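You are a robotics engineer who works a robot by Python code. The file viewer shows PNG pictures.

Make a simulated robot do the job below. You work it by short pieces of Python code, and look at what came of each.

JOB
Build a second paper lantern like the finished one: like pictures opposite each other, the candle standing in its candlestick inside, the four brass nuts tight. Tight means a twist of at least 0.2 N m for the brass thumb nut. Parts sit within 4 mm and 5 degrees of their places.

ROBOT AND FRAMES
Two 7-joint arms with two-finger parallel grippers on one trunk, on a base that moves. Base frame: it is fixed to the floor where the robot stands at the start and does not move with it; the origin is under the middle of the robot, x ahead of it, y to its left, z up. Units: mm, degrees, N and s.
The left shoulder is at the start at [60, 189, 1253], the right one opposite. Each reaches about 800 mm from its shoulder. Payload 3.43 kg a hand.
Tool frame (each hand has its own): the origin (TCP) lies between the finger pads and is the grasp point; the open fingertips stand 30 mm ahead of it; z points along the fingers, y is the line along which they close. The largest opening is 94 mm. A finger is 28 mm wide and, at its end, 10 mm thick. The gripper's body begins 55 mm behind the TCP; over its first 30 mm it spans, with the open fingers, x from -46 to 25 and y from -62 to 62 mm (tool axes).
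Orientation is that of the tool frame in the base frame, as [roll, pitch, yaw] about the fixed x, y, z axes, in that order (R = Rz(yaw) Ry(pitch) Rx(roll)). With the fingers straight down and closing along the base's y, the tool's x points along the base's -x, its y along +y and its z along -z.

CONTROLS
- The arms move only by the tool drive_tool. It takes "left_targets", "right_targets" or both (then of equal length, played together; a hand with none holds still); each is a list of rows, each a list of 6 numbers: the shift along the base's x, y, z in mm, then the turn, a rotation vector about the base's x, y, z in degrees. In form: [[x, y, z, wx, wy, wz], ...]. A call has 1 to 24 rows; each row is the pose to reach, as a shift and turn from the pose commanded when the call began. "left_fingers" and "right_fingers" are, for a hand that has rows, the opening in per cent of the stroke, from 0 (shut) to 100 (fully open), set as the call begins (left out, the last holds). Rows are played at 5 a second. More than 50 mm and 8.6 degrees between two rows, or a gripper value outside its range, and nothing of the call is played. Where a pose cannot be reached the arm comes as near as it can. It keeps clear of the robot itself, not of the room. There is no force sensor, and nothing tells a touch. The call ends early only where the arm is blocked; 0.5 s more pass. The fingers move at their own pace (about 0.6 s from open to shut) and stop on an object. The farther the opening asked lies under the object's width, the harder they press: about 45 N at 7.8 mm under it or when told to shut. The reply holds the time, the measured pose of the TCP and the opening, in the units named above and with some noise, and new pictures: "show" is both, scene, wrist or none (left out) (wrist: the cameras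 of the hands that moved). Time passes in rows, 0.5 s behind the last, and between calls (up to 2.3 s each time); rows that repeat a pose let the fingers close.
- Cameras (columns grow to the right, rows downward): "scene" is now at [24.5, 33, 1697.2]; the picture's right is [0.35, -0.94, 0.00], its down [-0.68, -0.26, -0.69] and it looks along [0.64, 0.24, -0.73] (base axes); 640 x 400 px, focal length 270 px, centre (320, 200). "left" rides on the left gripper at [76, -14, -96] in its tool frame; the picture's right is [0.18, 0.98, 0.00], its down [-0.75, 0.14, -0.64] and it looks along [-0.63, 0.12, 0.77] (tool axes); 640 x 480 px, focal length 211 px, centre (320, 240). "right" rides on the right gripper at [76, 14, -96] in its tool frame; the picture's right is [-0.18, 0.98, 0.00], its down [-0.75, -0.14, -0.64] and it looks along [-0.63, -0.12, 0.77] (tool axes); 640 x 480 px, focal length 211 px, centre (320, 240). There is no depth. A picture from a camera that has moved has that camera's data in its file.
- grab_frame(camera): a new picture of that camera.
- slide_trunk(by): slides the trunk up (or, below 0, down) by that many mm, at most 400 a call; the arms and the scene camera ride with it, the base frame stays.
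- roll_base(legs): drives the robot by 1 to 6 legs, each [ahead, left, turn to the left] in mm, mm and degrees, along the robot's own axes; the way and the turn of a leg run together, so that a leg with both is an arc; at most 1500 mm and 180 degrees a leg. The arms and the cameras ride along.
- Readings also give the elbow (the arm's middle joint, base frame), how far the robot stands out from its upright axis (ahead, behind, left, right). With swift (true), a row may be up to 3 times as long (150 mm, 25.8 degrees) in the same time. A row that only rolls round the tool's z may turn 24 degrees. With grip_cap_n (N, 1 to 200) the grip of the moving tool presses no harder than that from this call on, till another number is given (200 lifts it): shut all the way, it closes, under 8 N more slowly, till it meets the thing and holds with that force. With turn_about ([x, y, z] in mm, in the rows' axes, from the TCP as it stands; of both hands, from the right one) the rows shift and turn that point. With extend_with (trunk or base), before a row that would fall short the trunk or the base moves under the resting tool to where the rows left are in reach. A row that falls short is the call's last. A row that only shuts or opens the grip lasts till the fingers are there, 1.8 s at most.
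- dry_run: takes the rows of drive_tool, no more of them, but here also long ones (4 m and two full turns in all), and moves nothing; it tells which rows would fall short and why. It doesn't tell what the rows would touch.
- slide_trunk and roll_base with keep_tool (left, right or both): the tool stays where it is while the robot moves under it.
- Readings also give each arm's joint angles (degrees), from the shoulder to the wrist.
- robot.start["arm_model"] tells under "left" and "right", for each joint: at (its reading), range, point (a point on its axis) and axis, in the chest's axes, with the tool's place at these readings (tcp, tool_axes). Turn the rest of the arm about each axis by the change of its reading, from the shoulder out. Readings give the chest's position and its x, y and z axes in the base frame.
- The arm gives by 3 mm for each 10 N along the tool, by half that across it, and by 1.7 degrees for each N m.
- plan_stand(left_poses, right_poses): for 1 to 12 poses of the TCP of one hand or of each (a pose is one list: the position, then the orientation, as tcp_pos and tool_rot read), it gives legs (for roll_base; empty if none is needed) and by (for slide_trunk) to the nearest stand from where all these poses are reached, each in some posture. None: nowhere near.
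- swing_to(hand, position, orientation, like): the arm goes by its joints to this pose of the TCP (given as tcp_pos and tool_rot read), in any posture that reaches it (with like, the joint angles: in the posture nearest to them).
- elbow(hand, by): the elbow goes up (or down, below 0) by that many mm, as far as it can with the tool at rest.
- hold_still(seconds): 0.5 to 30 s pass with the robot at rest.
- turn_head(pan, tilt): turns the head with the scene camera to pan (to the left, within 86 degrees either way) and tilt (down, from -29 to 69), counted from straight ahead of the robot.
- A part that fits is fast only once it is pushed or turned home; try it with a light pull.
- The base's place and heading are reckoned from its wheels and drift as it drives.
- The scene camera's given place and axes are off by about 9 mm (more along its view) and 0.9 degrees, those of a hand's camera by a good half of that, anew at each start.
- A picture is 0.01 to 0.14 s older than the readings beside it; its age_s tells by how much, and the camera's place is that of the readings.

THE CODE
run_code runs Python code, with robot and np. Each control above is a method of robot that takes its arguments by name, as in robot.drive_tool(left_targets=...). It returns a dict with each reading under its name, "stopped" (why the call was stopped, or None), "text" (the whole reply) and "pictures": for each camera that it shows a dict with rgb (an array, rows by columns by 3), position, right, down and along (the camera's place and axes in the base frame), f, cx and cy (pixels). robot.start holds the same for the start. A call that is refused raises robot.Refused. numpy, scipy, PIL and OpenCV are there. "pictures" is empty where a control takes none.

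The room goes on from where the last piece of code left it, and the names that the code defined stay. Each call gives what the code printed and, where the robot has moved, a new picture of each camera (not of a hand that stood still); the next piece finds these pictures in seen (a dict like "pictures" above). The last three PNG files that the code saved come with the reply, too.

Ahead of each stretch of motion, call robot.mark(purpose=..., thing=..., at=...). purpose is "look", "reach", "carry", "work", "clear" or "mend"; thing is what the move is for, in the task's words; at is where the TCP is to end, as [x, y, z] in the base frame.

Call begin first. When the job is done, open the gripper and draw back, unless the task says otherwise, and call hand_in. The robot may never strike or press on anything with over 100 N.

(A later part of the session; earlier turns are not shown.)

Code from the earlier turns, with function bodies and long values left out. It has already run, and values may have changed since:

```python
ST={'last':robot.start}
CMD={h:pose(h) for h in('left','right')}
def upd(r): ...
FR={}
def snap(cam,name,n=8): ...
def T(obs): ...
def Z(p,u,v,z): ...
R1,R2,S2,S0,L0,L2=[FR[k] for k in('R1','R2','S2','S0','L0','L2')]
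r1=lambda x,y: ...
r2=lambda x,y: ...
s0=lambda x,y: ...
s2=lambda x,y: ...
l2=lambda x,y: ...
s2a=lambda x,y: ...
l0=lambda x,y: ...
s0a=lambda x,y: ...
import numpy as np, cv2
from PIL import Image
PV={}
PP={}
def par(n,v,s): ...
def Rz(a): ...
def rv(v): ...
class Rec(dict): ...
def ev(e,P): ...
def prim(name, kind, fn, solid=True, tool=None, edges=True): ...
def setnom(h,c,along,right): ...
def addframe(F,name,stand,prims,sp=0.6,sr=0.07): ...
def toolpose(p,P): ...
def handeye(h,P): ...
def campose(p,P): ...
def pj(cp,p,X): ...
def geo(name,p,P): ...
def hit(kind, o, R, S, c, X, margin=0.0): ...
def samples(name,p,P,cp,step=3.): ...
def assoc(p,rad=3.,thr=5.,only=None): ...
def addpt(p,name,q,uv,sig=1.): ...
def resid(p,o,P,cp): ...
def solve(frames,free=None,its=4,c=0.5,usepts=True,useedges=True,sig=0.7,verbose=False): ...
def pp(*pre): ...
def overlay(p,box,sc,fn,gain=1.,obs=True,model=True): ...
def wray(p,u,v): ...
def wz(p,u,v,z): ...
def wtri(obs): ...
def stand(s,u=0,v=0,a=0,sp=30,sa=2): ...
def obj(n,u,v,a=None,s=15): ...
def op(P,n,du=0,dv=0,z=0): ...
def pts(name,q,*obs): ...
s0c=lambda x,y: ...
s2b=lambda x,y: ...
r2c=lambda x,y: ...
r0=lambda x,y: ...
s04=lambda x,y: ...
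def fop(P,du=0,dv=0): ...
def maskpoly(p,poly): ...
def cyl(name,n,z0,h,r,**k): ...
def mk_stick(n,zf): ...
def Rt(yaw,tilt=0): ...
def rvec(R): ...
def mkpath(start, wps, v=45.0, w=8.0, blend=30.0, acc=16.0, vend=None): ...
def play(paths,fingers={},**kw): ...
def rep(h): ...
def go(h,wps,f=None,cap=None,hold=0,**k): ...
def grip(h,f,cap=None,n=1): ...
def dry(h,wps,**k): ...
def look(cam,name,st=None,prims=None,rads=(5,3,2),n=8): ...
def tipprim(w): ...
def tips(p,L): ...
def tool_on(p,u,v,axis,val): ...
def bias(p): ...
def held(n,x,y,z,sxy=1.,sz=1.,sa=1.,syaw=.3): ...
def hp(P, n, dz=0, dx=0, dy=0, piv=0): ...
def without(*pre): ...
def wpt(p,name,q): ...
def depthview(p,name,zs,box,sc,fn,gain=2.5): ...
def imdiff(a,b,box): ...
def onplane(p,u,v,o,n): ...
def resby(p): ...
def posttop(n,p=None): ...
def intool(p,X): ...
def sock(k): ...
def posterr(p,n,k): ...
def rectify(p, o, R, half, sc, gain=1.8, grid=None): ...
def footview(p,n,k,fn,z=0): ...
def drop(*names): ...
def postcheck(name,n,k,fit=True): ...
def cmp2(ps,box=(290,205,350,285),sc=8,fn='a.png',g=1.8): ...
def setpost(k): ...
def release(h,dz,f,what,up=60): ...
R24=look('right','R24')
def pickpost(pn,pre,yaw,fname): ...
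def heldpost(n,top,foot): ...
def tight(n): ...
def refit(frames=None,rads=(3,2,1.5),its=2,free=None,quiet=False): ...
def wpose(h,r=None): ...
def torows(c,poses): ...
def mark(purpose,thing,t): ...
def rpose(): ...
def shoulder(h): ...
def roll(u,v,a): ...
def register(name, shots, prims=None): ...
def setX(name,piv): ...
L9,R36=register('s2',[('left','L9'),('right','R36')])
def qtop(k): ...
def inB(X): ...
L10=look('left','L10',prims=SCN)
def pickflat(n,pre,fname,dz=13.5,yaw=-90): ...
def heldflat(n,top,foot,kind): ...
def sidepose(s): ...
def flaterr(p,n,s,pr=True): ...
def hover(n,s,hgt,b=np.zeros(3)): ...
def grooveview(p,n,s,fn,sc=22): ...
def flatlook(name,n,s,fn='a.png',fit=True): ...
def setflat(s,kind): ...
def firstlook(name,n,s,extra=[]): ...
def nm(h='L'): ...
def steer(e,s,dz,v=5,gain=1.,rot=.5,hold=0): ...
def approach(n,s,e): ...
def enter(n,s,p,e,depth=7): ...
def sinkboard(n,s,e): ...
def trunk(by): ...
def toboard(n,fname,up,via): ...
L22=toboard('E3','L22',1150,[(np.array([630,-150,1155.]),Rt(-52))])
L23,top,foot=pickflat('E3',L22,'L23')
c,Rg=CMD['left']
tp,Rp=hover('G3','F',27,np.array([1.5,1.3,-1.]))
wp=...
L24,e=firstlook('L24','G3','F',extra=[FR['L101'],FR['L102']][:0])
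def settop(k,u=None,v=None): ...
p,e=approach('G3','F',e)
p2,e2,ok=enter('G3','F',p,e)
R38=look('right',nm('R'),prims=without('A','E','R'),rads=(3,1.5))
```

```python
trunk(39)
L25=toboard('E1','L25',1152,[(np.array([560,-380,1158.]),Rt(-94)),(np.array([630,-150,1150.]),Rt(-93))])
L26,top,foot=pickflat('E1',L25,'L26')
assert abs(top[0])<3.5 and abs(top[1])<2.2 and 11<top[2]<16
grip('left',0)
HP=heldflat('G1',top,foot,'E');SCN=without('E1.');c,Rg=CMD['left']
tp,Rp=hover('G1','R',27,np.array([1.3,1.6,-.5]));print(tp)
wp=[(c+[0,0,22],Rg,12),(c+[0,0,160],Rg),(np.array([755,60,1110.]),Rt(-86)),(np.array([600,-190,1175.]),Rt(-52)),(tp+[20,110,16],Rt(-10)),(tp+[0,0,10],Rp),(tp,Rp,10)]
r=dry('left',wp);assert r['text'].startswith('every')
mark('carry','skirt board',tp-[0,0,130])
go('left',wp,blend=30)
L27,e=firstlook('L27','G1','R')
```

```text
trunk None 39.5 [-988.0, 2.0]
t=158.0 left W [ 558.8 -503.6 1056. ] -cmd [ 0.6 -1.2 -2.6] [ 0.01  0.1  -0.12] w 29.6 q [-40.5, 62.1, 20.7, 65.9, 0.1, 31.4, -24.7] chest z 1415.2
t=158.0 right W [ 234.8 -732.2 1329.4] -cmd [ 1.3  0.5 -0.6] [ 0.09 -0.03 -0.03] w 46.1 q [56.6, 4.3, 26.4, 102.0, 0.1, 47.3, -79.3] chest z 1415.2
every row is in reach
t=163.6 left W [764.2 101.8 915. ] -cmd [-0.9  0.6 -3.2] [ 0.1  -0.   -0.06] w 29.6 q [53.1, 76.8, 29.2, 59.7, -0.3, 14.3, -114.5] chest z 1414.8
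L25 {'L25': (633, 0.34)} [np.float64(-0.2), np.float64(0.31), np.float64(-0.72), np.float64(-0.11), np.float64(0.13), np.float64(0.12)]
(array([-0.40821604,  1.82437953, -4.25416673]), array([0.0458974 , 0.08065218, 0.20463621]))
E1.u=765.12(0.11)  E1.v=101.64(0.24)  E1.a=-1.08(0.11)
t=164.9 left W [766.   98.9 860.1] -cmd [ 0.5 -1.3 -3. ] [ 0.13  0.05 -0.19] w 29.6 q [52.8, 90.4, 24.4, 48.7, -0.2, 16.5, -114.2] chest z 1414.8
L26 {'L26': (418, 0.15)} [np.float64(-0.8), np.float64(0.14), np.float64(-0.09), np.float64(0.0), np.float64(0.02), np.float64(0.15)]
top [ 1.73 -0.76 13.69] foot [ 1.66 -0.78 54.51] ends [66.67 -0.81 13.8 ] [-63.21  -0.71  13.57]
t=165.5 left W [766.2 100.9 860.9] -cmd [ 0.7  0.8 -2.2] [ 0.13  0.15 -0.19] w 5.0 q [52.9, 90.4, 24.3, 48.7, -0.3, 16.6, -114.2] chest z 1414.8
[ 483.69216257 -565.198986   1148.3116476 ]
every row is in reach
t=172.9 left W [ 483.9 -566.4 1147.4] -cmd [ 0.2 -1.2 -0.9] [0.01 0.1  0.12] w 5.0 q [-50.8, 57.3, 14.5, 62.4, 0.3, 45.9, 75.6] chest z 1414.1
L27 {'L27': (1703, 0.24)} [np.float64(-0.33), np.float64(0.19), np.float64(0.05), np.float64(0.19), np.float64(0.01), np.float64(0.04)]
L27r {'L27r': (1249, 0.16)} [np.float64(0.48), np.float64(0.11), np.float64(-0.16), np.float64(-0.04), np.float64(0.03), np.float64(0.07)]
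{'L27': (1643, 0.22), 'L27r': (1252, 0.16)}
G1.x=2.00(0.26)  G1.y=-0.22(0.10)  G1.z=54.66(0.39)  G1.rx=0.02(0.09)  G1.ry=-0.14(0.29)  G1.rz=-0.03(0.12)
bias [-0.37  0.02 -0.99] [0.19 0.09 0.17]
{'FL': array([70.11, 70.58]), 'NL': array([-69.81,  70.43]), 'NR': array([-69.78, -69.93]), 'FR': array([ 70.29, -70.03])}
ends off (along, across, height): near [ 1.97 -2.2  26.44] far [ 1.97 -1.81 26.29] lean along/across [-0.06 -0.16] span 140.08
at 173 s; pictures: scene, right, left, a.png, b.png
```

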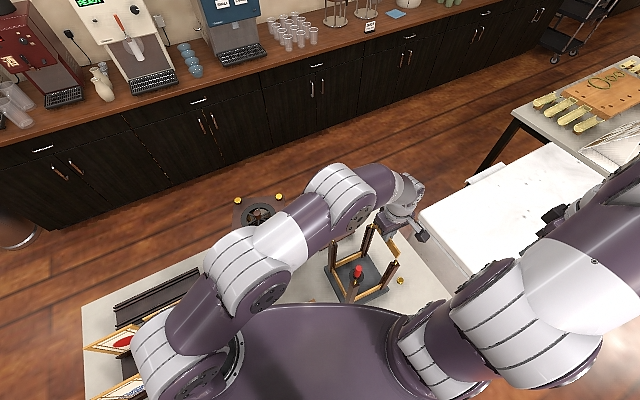

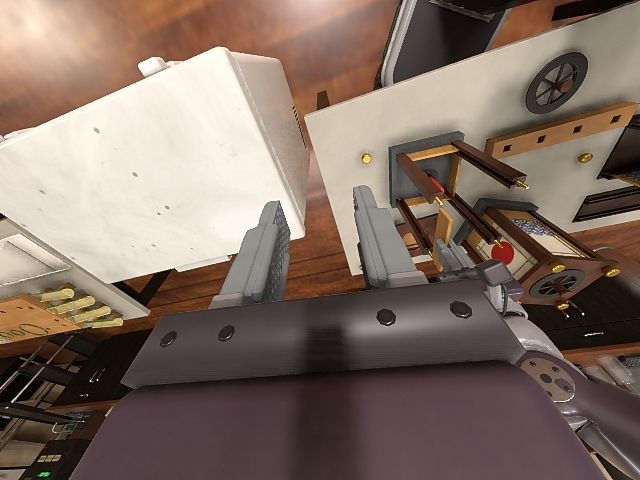

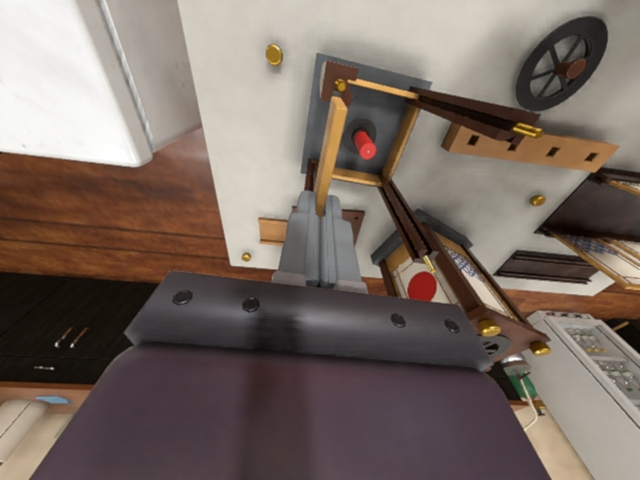

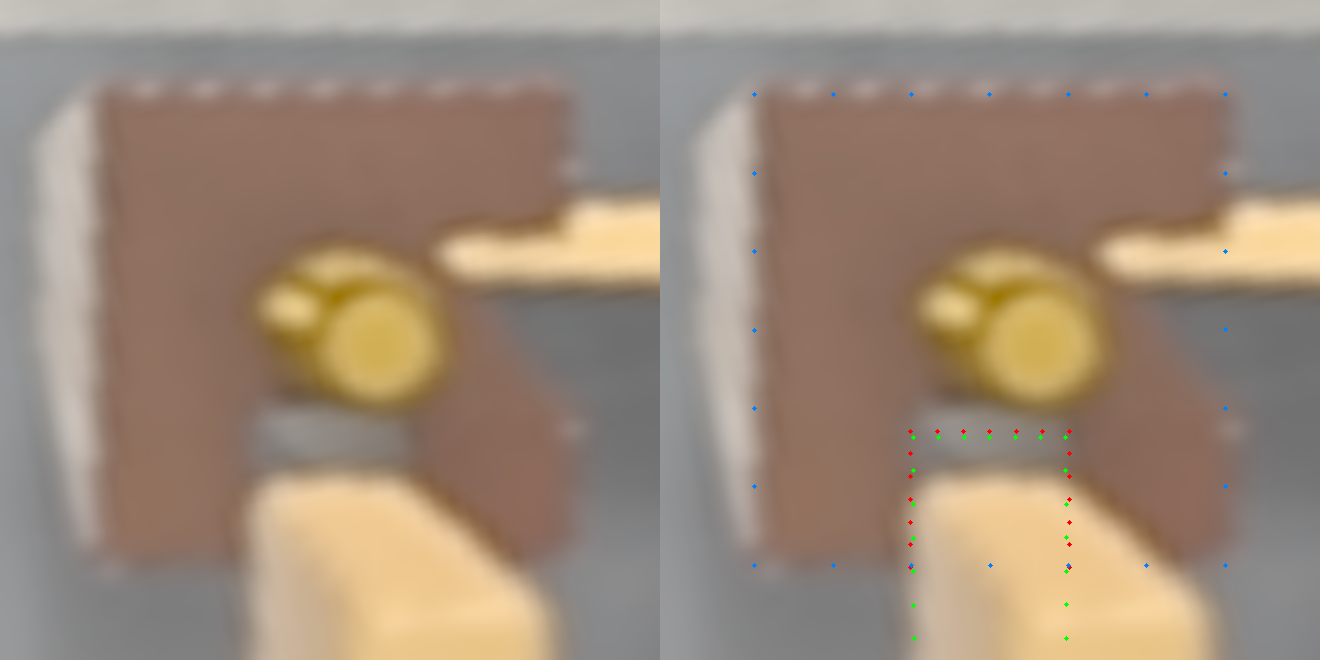

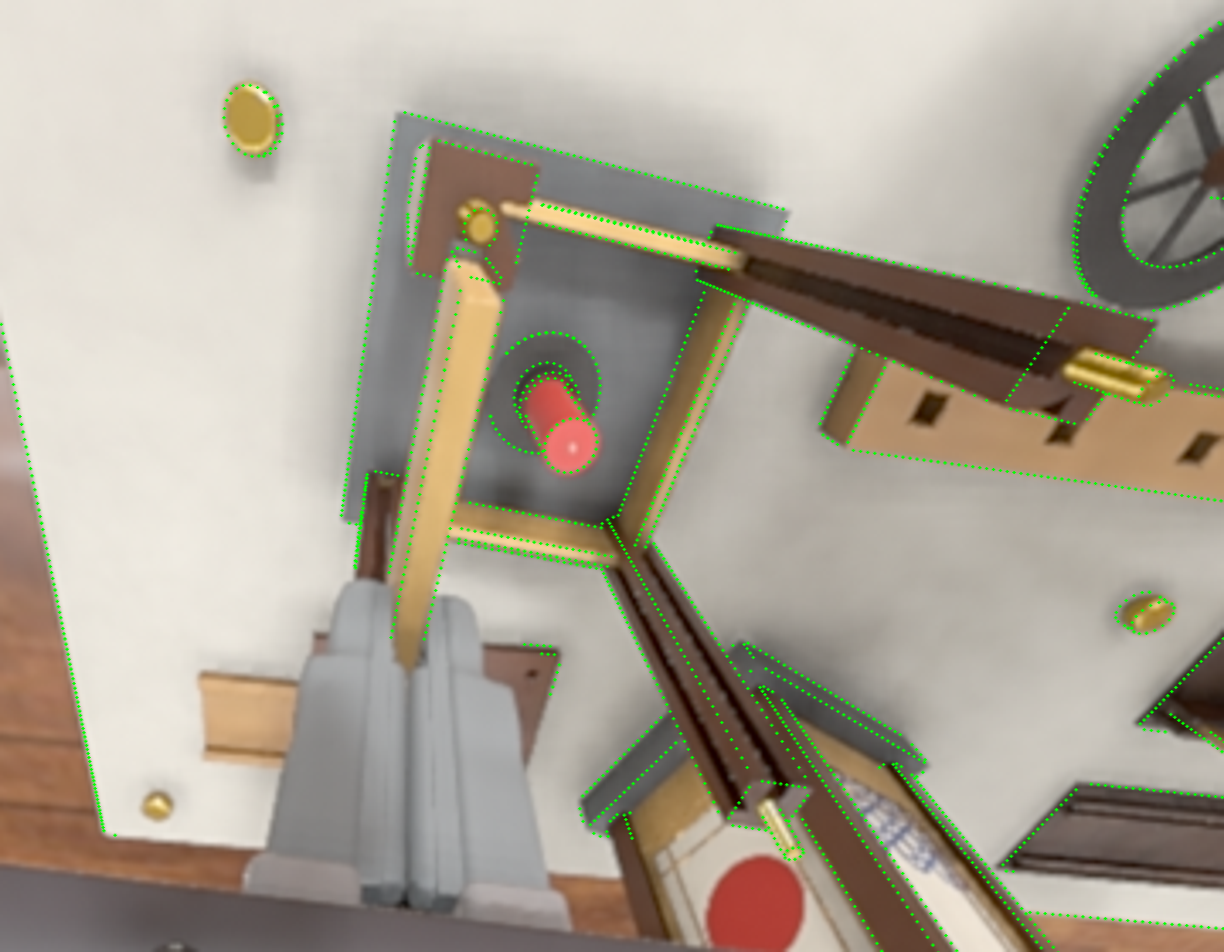

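```python
par('G1.x',.6,1);par('G1.ry',0,.15)
refit([L27],free=lambda m:m.startswith('G1.'),rads=(2,1.5));pp('G1');e=flaterr(L27,'G1','R');grooveview(L27,'G1','R','b.png')
def approach(n,s,e):
    steer(e,s,-(e[:,2].min()-3.3),v=6,gain=.8);p,e=flatlook(nm(),n,s)
    if np.abs(e[:,1]).max()>.75 or np.abs(e[:,0]).max()>.9:
        steer(e,s,-max(e[:,2].min()-1.8,0.1),v=2,gain=.85);p,e=flatlook(nm(),n,s)
    return p,e
p,e=approach('G1','R',e)
```

```text
{'L27': (1646, 0.22)}
G1.x=0.14(0.18)  G1.y=-0.23(0.10)  G1.z=54.63(0.39)  G1.rx=0.02(0.09)  G1.ry=0.00(0.15)  G1.rz=-0.06(0.12)
ends off (along, across, height): near [ 0.21 -2.24 26.62] far [ 0.22 -1.78 26.14] lean along/across [-0.21 -0.16] span 140.08
t=174.4 left W [ 485.7 -563.9 1124. ] -cmd [ 1.7 -0.3 -1.5] [0.11 0.09 0.22] w 5.0 q [-50.6, 59.9, 15.2, 61.2, 0.3, 43.8, 75.3] chest z 1414.1
L108 {'L108': (1657, 0.22)} [np.float64(-0.01), np.float64(0.4), np.float64(0.41), np.float64(0.11), np.float64(0.02), np.float64(0.01)]
bias [ 1.35  0.76 -1.36] [0.25 0.09 0.29]
ends off (along, across, height): near [-1.57  0.32  3.41] far [-1.57  0.77  2.92] lean along/across [-0.21 -0.22] span 140.0
t=175.1 left W [ 484.2 -564.7 1122.6] -cmd [ 1.6 -0.7 -1.7] [0.11 0.09 0.32] w 5.0 q [-50.7, 60.0, 15.3, 61.1, 0.3, 43.6, 75.5] chest z 1414.1
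L109 {'L109': (1684, 0.21)} [np.float64(-0.43), np.float64(1.25), np.float64(0.01), np.float64(0.09), np.float64(0.02), np.float64(0.07)]
bias [ 1.06  0.9  -1.84] [0.23 0.09 0.38]
ends off (along, across, height): near [ 0.08 -0.02  1.81] far [0.08 0.39 1.33] lean along/across [-0.21 -0.19] span 139.98
at 175 s; pictures: scene, left, b.png, a.png
```

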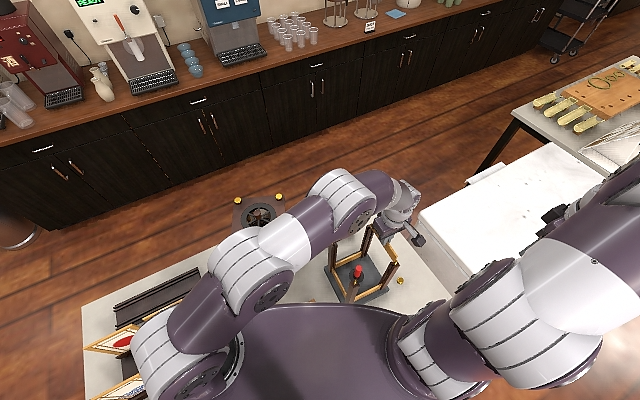

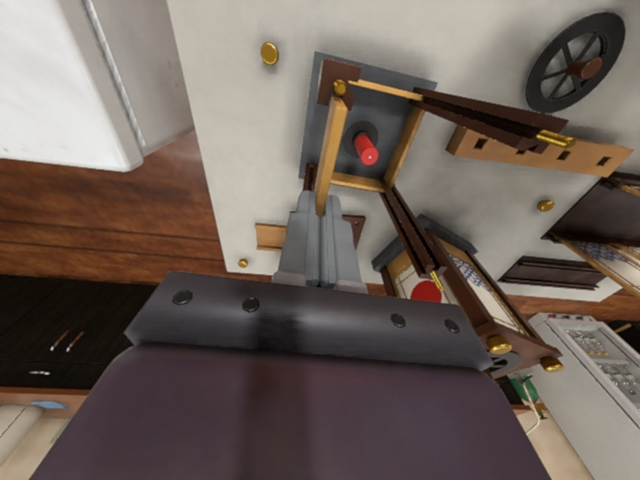

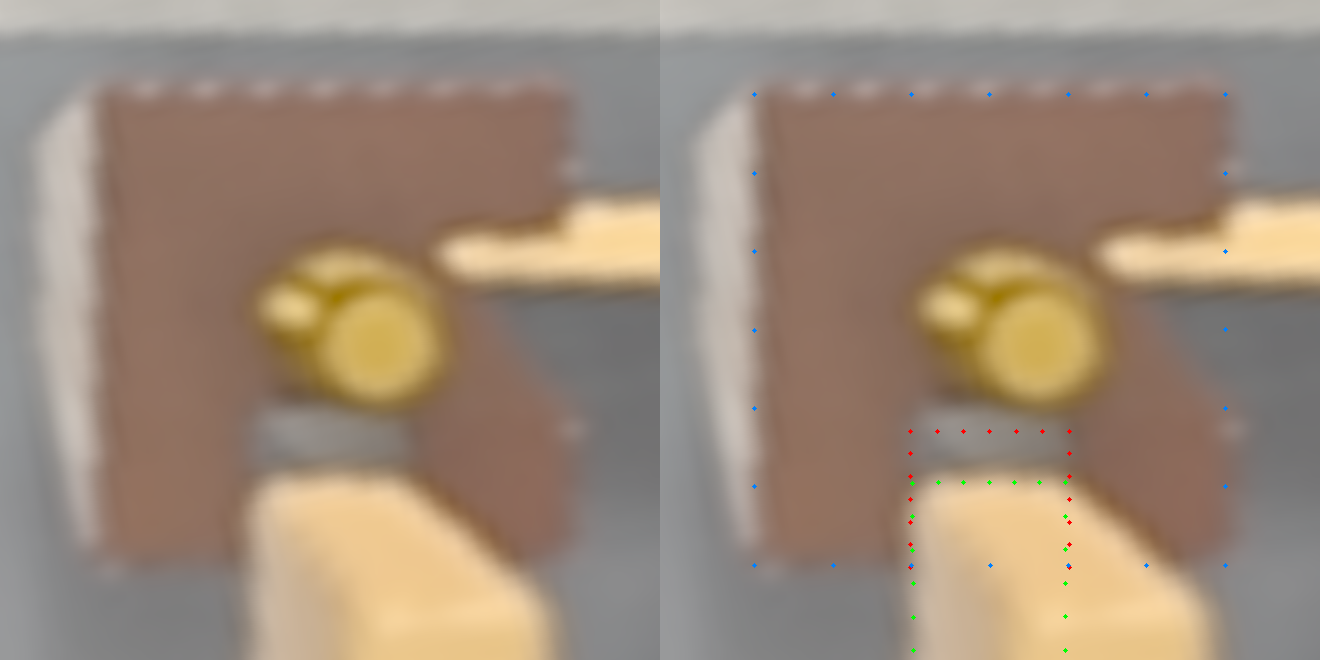

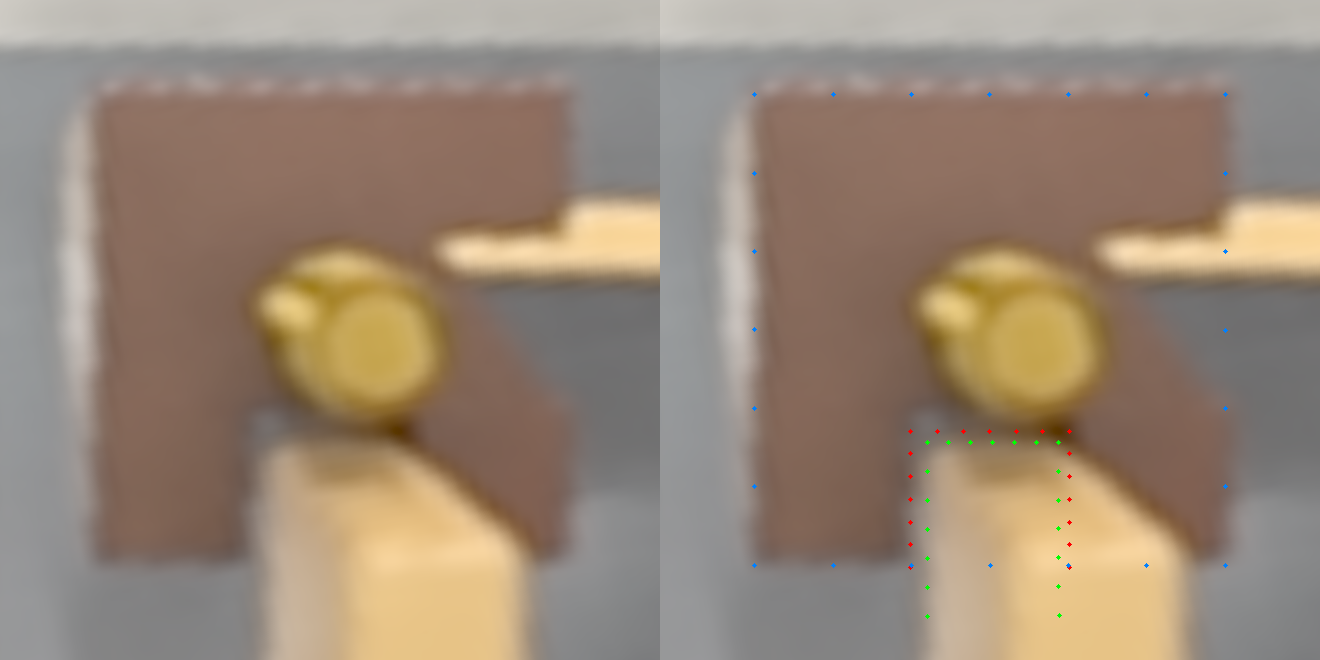

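```python
p2,e2,ok=enter('G1','R',p,e);assert ok
sinkboard('G1','R',e2)
R38=look('right',nm('R'),prims=without('A','E','R'),rads=(3,1.5));drop(R38['name']);_=overlay(R38,(370,110,570,290),5.5,'a.png',1.5)
```

```text
t=176.2 left W [ 484.9 -564.1 1113.5] -cmd [ 2.2 -0.  -2.5] [ 0.21  0.08 -0.08] w 5.0 q [-50.6, 61.3, 15.3, 60.3, 0.3, 43.2, 74.9] chest z 1414.1
L110 {'L110': (1691, 0.21)} [np.float64(0.22), np.float64(0.26), np.float64(0.6), np.float64(0.11), np.float64(0.04), np.float64(0.06)]
bias [ 1.79  1.12 -2.06] [ 0.31  0.11 -0.01]
ends off (along, across, height): near [-0.66  0.46 -6.7 ] far [-0.66  0.06 -7.26] lean along/across [-0.24 -0.27] span 139.97
z lag -0.22 slip x,z,ry [np.float64(0.14), np.float64(0.03), np.float64(-0.72)]
t=178.2 left W [ 483.1 -564.5 1016. ] -cmd [ 0.8 -0.3 -3. ] [-0.1   0.01 -0.18] w 5.0 q [-50.8, 77.4, 14.1, 49.2, 0.2, 39.0, 75.1] chest z 1414.1
t=179.0 left W [ 483.1 -564.8 1016.1] -cmd [ 0.8 -0.6 -2.9] [-0.1   0.01 -0.18] w 30.0 q [-50.8, 77.5, 14.0, 49.1, 0.2, 39.2, 75.1] chest z 1414.1
R111 {'R111': (1196, 0.17)} [np.float64(0.23), np.float64(0.38), np.float64(-0.14), np.float64(-0.02), np.float64(0.02), np.float64(0.07)]
at 179 s; pictures: scene, left, b.png, a.png
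```

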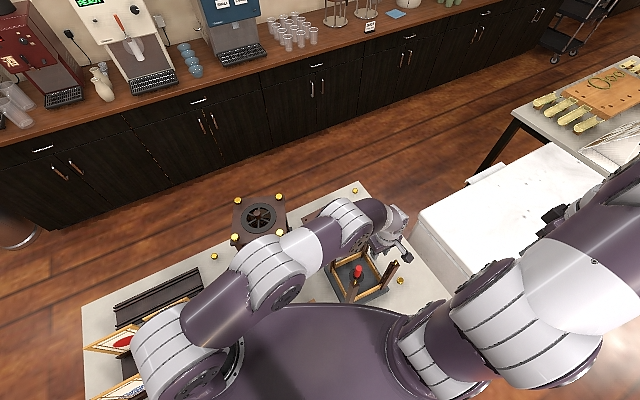

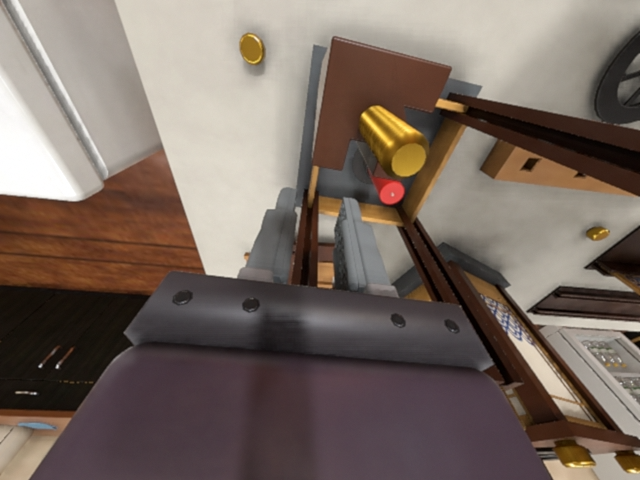

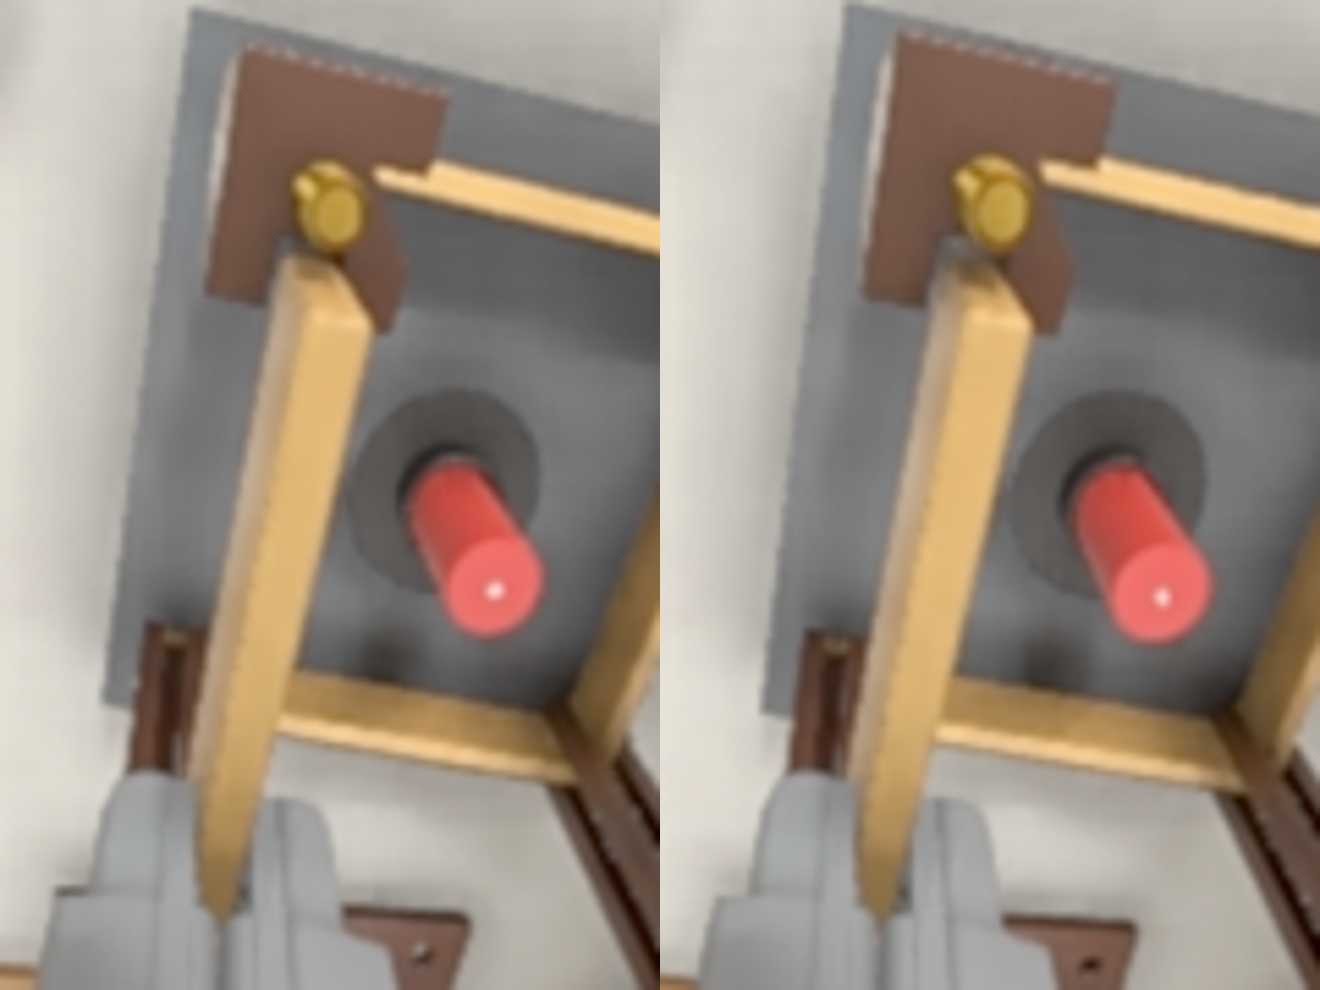

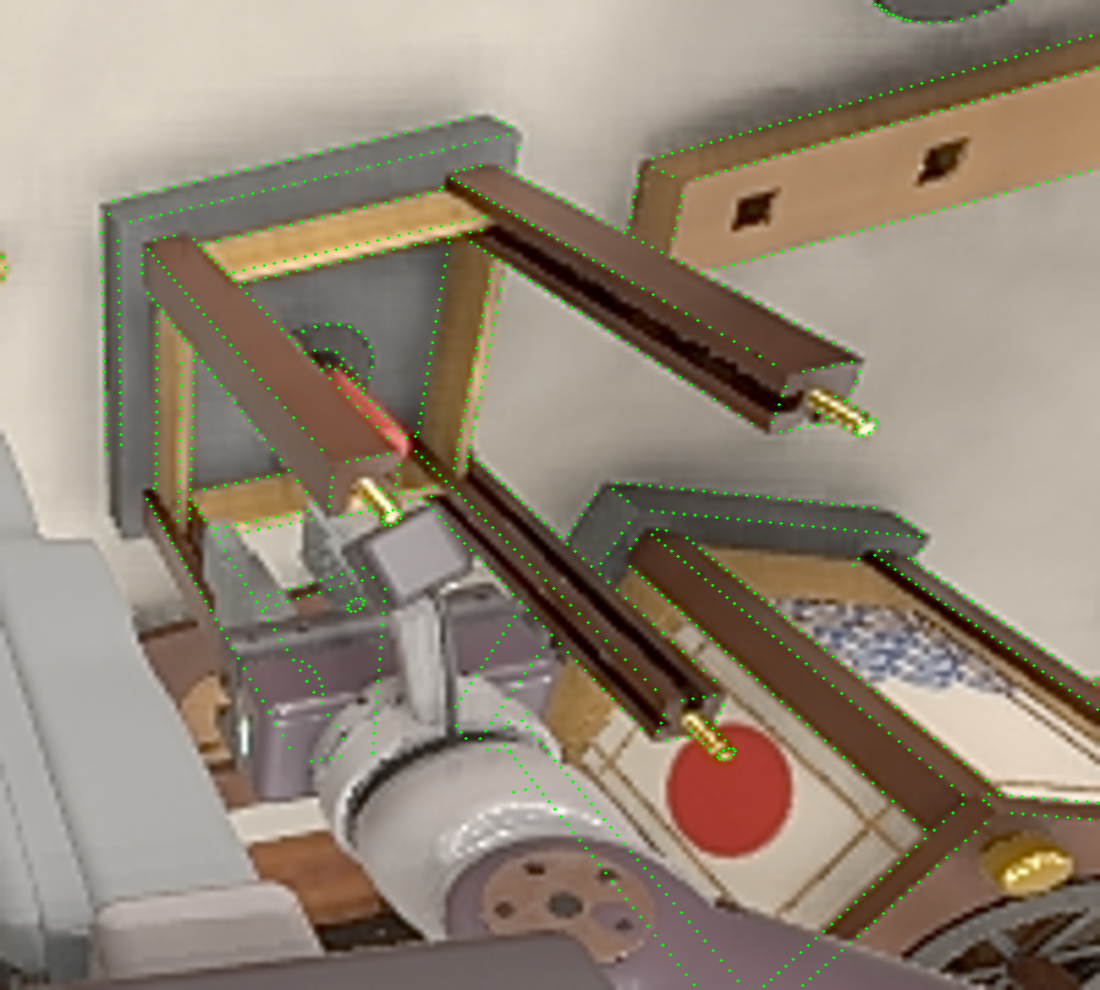

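```python
def faceview(p,name,side,sc=3,g=1.2):
    o,R,S=geo(name,p,PV);a=np.arange(-70*sc,70*sc)/sc;b=np.arange(195*sc,-5*sc,-1)/sc;A,B=np.meshgrid(a,b)
    X=o+R[:,0]*side*0.5+(A*side)[...,None]*R[:,1]+B[...,None]*R[:,2];uv=pj(campose(p,PV),p,X.reshape(-1,3))[0].reshape(A.shape+(2,)).astype(np.float32)-.5
    im=cv2.remap(p['img'],uv[...,0],uv[...,1],cv2.INTER_CUBIC);return np.clip(255*np.clip(im/255,0,1)**(1/g),0,255).astype(np.uint8)
prim('Mw','box',lambda P:(*op(P,'M',-P['B.p'],0,P['B.h']+41),(3,65,190)))
prim('Ms','box',lambda P:(op(P,'M',0,-P['B.p'],P['B.h']+41)[0],op(P,'M')[1]@Rz(90),(3,65,190)))
row1=[faceview(FR['R31'],'A4.box',-1),faceview(L10,'A4.box',1),faceview(R2,'Ms',-1)]
row2=[faceview(FR['R31'],'A3.box',-1),faceview(L22,'A3.box',1),faceview(R24,'Mw',-1)]
Image.fromarray(np.vstack([np.hstack(row1),np.hstack(row2)])).save('a.png')
```

```text
at 179 s; pictures: a.png
```

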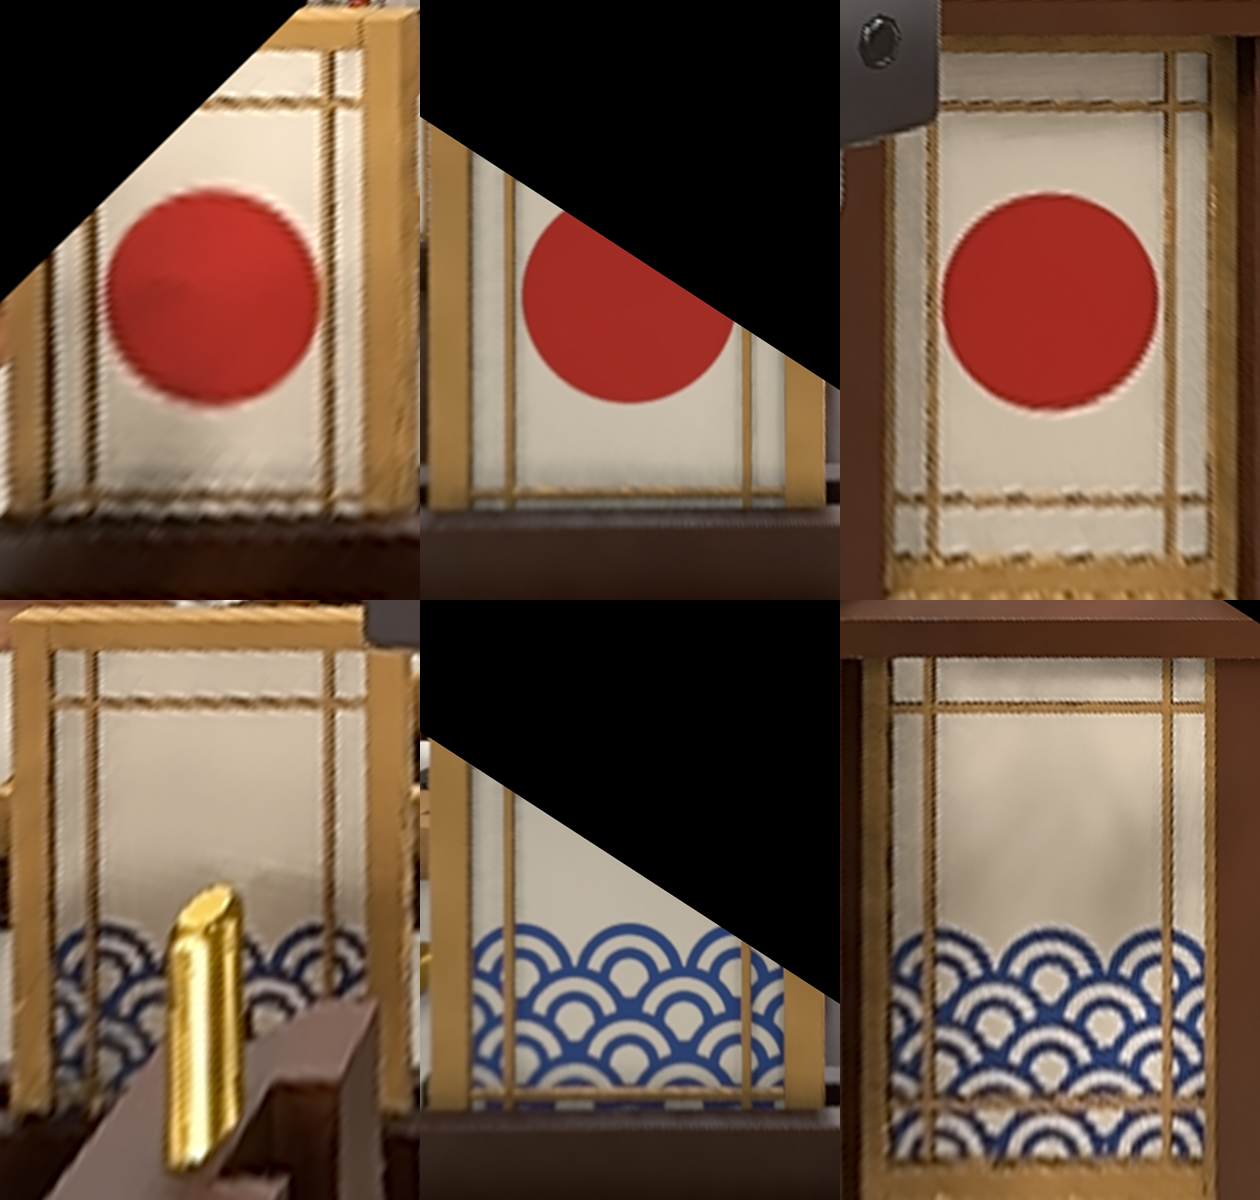

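```python
def topanel(n,fname,up,via):
    c,Rc=CMD['left'];tA=wpt(L9,n+'.box',(0,0,1));Rg=Rt(-90+PV[n+'.a'])
    wp=[(np.r_[c[:2],up],Rc,35)]+via+[(tA+[0,0,100],Rg),(tA+[0,0,68],Rg,25)]
    r=dry('left',wp+[(tA+[0,0,13],Rg)]);assert r['text'].startswith('every')
    mark('reach','paper panel',tA+[0,0,14]);go('left',wp,blend=22,f=30)
    for q,s in dict(u=1,v=1,a=.2,t=.3).items(): PP[n+'.'+q]=(PV[n+'.'+q],s)
    p=look('left',fname);refit([p],rads=(2,1.5),free=lambda m:m.startswith((n+'.',fname+'.')),quiet=True);print(bias(p));pp(n);return p
L28=topanel('A2','L28',1152,[(np.array([540,-330,1160.]),Rt(-30)),(np.array([620,-90,1150.]),Rt(-58)),(np.array([575,170,1115.]),Rt(-86))])
L29,top,foot=pickflat('A2',L28,'L29',dz=14)
_=overlay(L29,(200,20,560,300),3.4,'a.png',1.4)
```

```text
every row is in reach
t=186.4 left W [ 532.3  265.8 1062. ] -cmd [ 3.   0.  -1.5] [-0.2  -0.1  -0.05] w 30.0 q [97.3, 32.2, 55.3, 77.3, 0.2, 15.2, -158.9] chest z 1413.1
L28 {'L28': (658, 0.24)} [np.float64(-0.18), np.float64(-0.28), np.float64(-0.09), np.float64(-0.01), np.float64(0.06), np.float64(0.08)]
(array([ 2.93955786,  0.20800359, -0.95324601]), array([-0.19453851,  0.03737261,  0.08573987]))
A2.u=529.42(0.14)  A2.v=265.84(0.26)  A2.a=-1.15(0.09)  A2.t=0.35(0.12)
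t=187.5 left W [ 528.6  263.1 1009.3] -cmd [ 1.5 -2.6 -1. ] [-0.42 -0.07  0.01] w 30.0 q [97.7, 42.6, 55.7, 70.5, 0.3, 11.5, -159.4] chest z 1413.1
L29 {'L29': (638, 0.28)} [np.float64(0.22), np.float64(0.3), np.float64(0.35), np.float64(0.02), np.float64(0.13), np.float64(0.11)]
top [ 1.47  0.14 14.08] foot [  2.34  -0.78 204.24] ends [66.41  0.32 13.79] [-6.347e+01 -4.000e-02  1.438e+01]
at 187 s; pictures: scene, left, a.png
```

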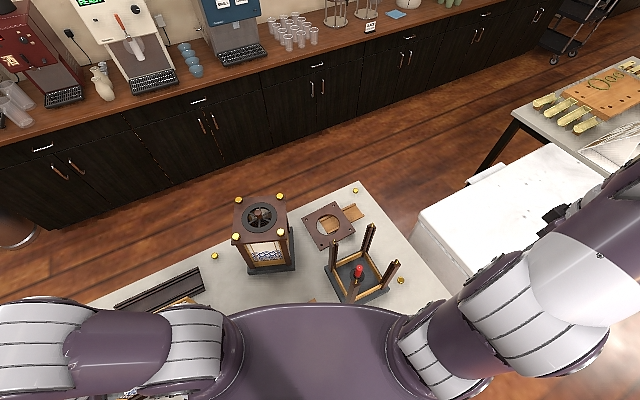

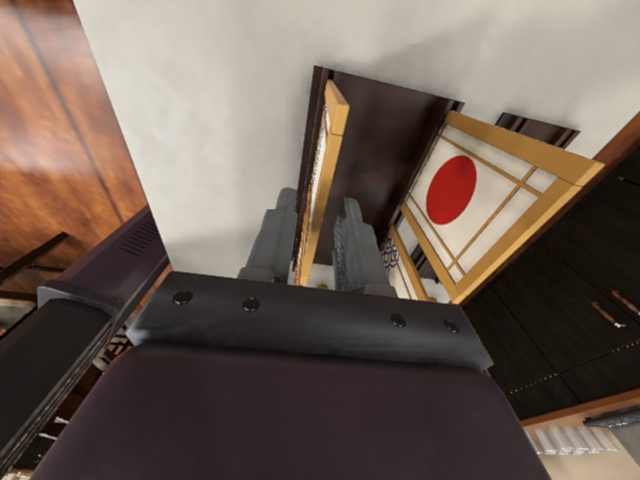

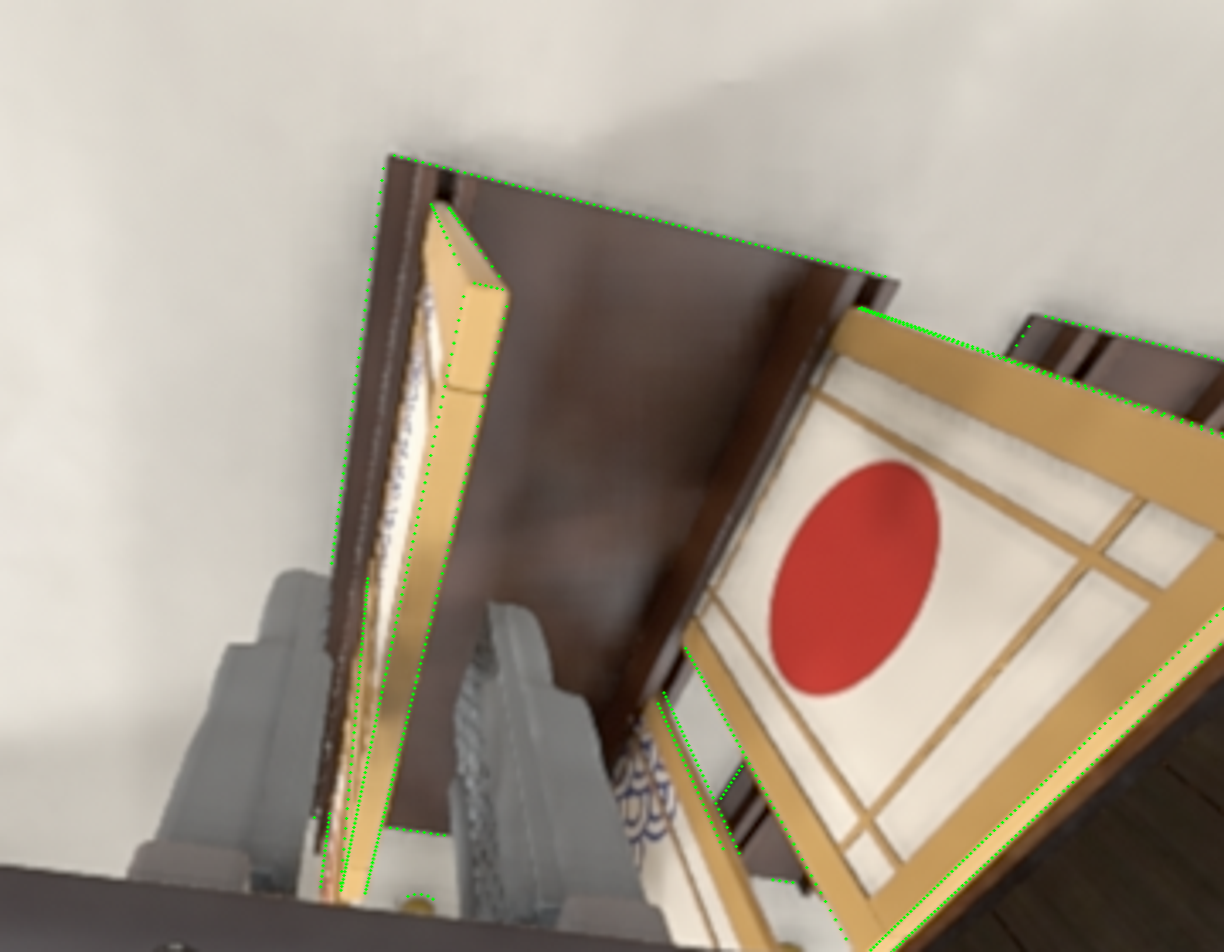

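```python
a=snap('scene','tmpS',4);b=snap('left','tmpL',4)
_=overlay(a,(0,0,640,400),2,'a.png',1.3,model=False);_=overlay(b,(0,0,640,480),2,'b.png',1.3,model=False)
print(CMD['left'][0],rvec(CMD['left'][1]@Rt(-90).T));print(top,foot);pp('A.','E.','A2','B.')
```

```text
[ 527.06889735  265.67369975 1010.29875826] [ 0.11694415 -0.02125281 -1.20010996]
[ 1.47  0.14 14.08] [  2.34  -0.78 204.24]
B.u=488.89(0.23)  B.v=-493.47(0.21)  B.a=-4.74(0.04)  B.s=91.93(0.06)  B.h=33.80(0.10)  B.p=69.95(0.05)  B.k=7.27(0.04)  B.r=16.58(0.12)  A.w=64.94(0.06)  A.t=2.96(0.03)  A.h=190.16(0.14)  A.z=4.00(0.00)  E.t=2.95(0.04)  E.h=40.83(0.31)  E.z=4.00(0.00)  A2.u=529.31(0.11)  A2.v=265.80(0.15)  A2.a=-1.17(0.07)  A2.t=0.36(0.08)
at 187 s; pictures: a.png, b.png
```

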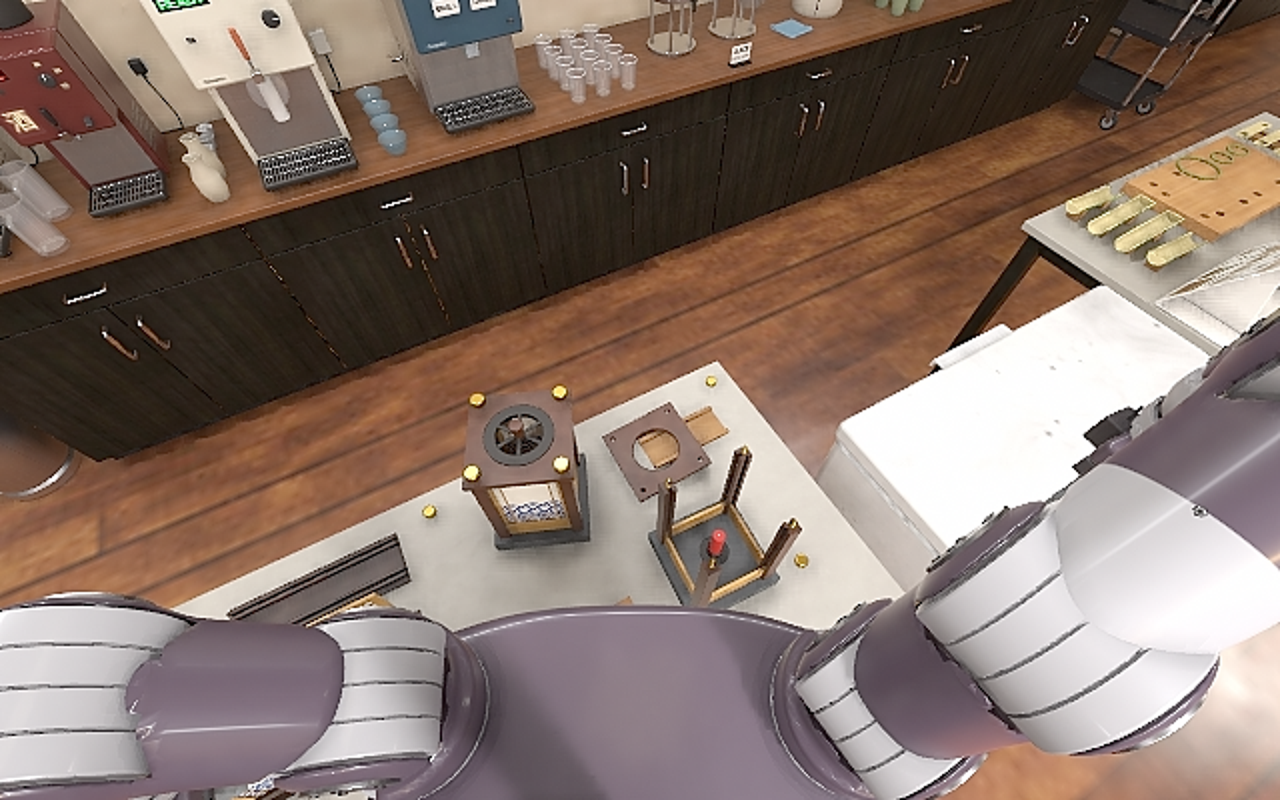

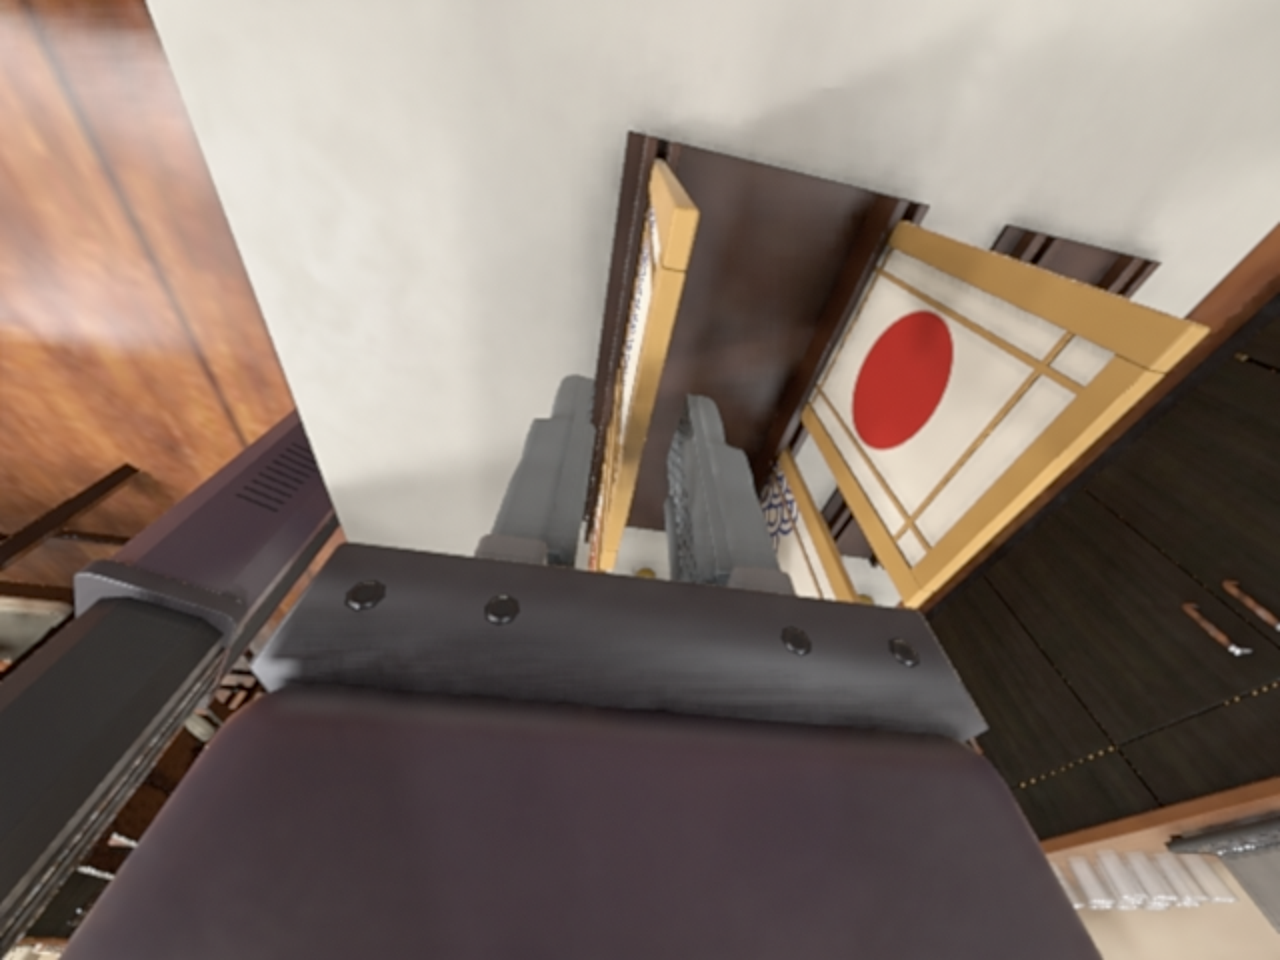

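```python
HP=heldflat('GA2',top,foot,'A');SCN=without('A2.')
tp,Rp=hover('GA2','N',22,np.array([1.3,1.3,-1]));print(tp)
c,Rc=CMD['left']
wp=[(c+[0,0,40],Rc,18),(c+[0,0,215],Rc),((600,110,1275),Rt(-91)),((620,-150,1305),Rt(-92)),(tp+[0,0,18],Rp),(tp,Rp,14)]
r=dry('left',wp,blend=40)
if r['text'].startswith('every'):
    grip('left',0)
    print(ST['last']['left_width'])
    mark('carry','paper panel',tp+[0,0,-212])
    go('left',wp,blend=40)
    L30,e=firstlook('L30','GA2','N')
```

```text
[ 418.00634468 -490.03851529 1293.54978011]
every row is in reach
t=188.0 left W [ 529.2  264.7 1010. ] -cmd [ 2.1 -1.  -0.3] [-0.42 -0.07  0.01] w 4.8 q [97.7, 42.5, 55.6, 70.5, 0.3, 11.6, -159.5] chest z 1413.1
4.8
t=195.2 left W [ 418.2 -489.5 1292.1] -cmd [ 0.2  0.6 -1.4] [-0.05 -0.1  -0.2 ] w 4.8 q [-57.7, 25.9, 18.1, 88.0, 0.1, 47.7, -7.6] chest z 1419.3
L30 {'L30': (1113, 0.21)} [np.float64(0.19), np.float64(0.24), np.float64(-0.3), np.float64(-0.07), np.float64(0.06), np.float64(0.04)]
L30r {'L30r': (1185, 0.21)} [np.float64(-0.05), np.float64(0.32), np.float64(-0.59), np.float64(-0.03), np.float64(0.05), np.float64(-0.01)]
{'L30': (1103, 0.2), 'L30r': (1174, 0.2)}
GA2.x=1.62(0.21)  GA2.y=-0.52(0.11)  GA2.z=204.50(0.39)  GA2.rx=0.01(0.04)  GA2.ry=0.41(0.14)  GA2.rz=-0.08(0.11)
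bias [ 0.5   1.65 -1.33] [-0.05 -0.   -0.16]
{'FL': array([70.07, 70.29]), 'NL': array([-69.63,  70.28]), 'NR': array([-69.73, -69.61]), 'FR': array([ 70.39, -70.28])}
ends off (along, across, height): near [ 0.79 -1.44 21.52] far [ 0.79 -1.43 21.3 ] lean along/across [-0.1   0.01] span 139.89
at 195 s; pictures: scene, left, a.png, b.png
```

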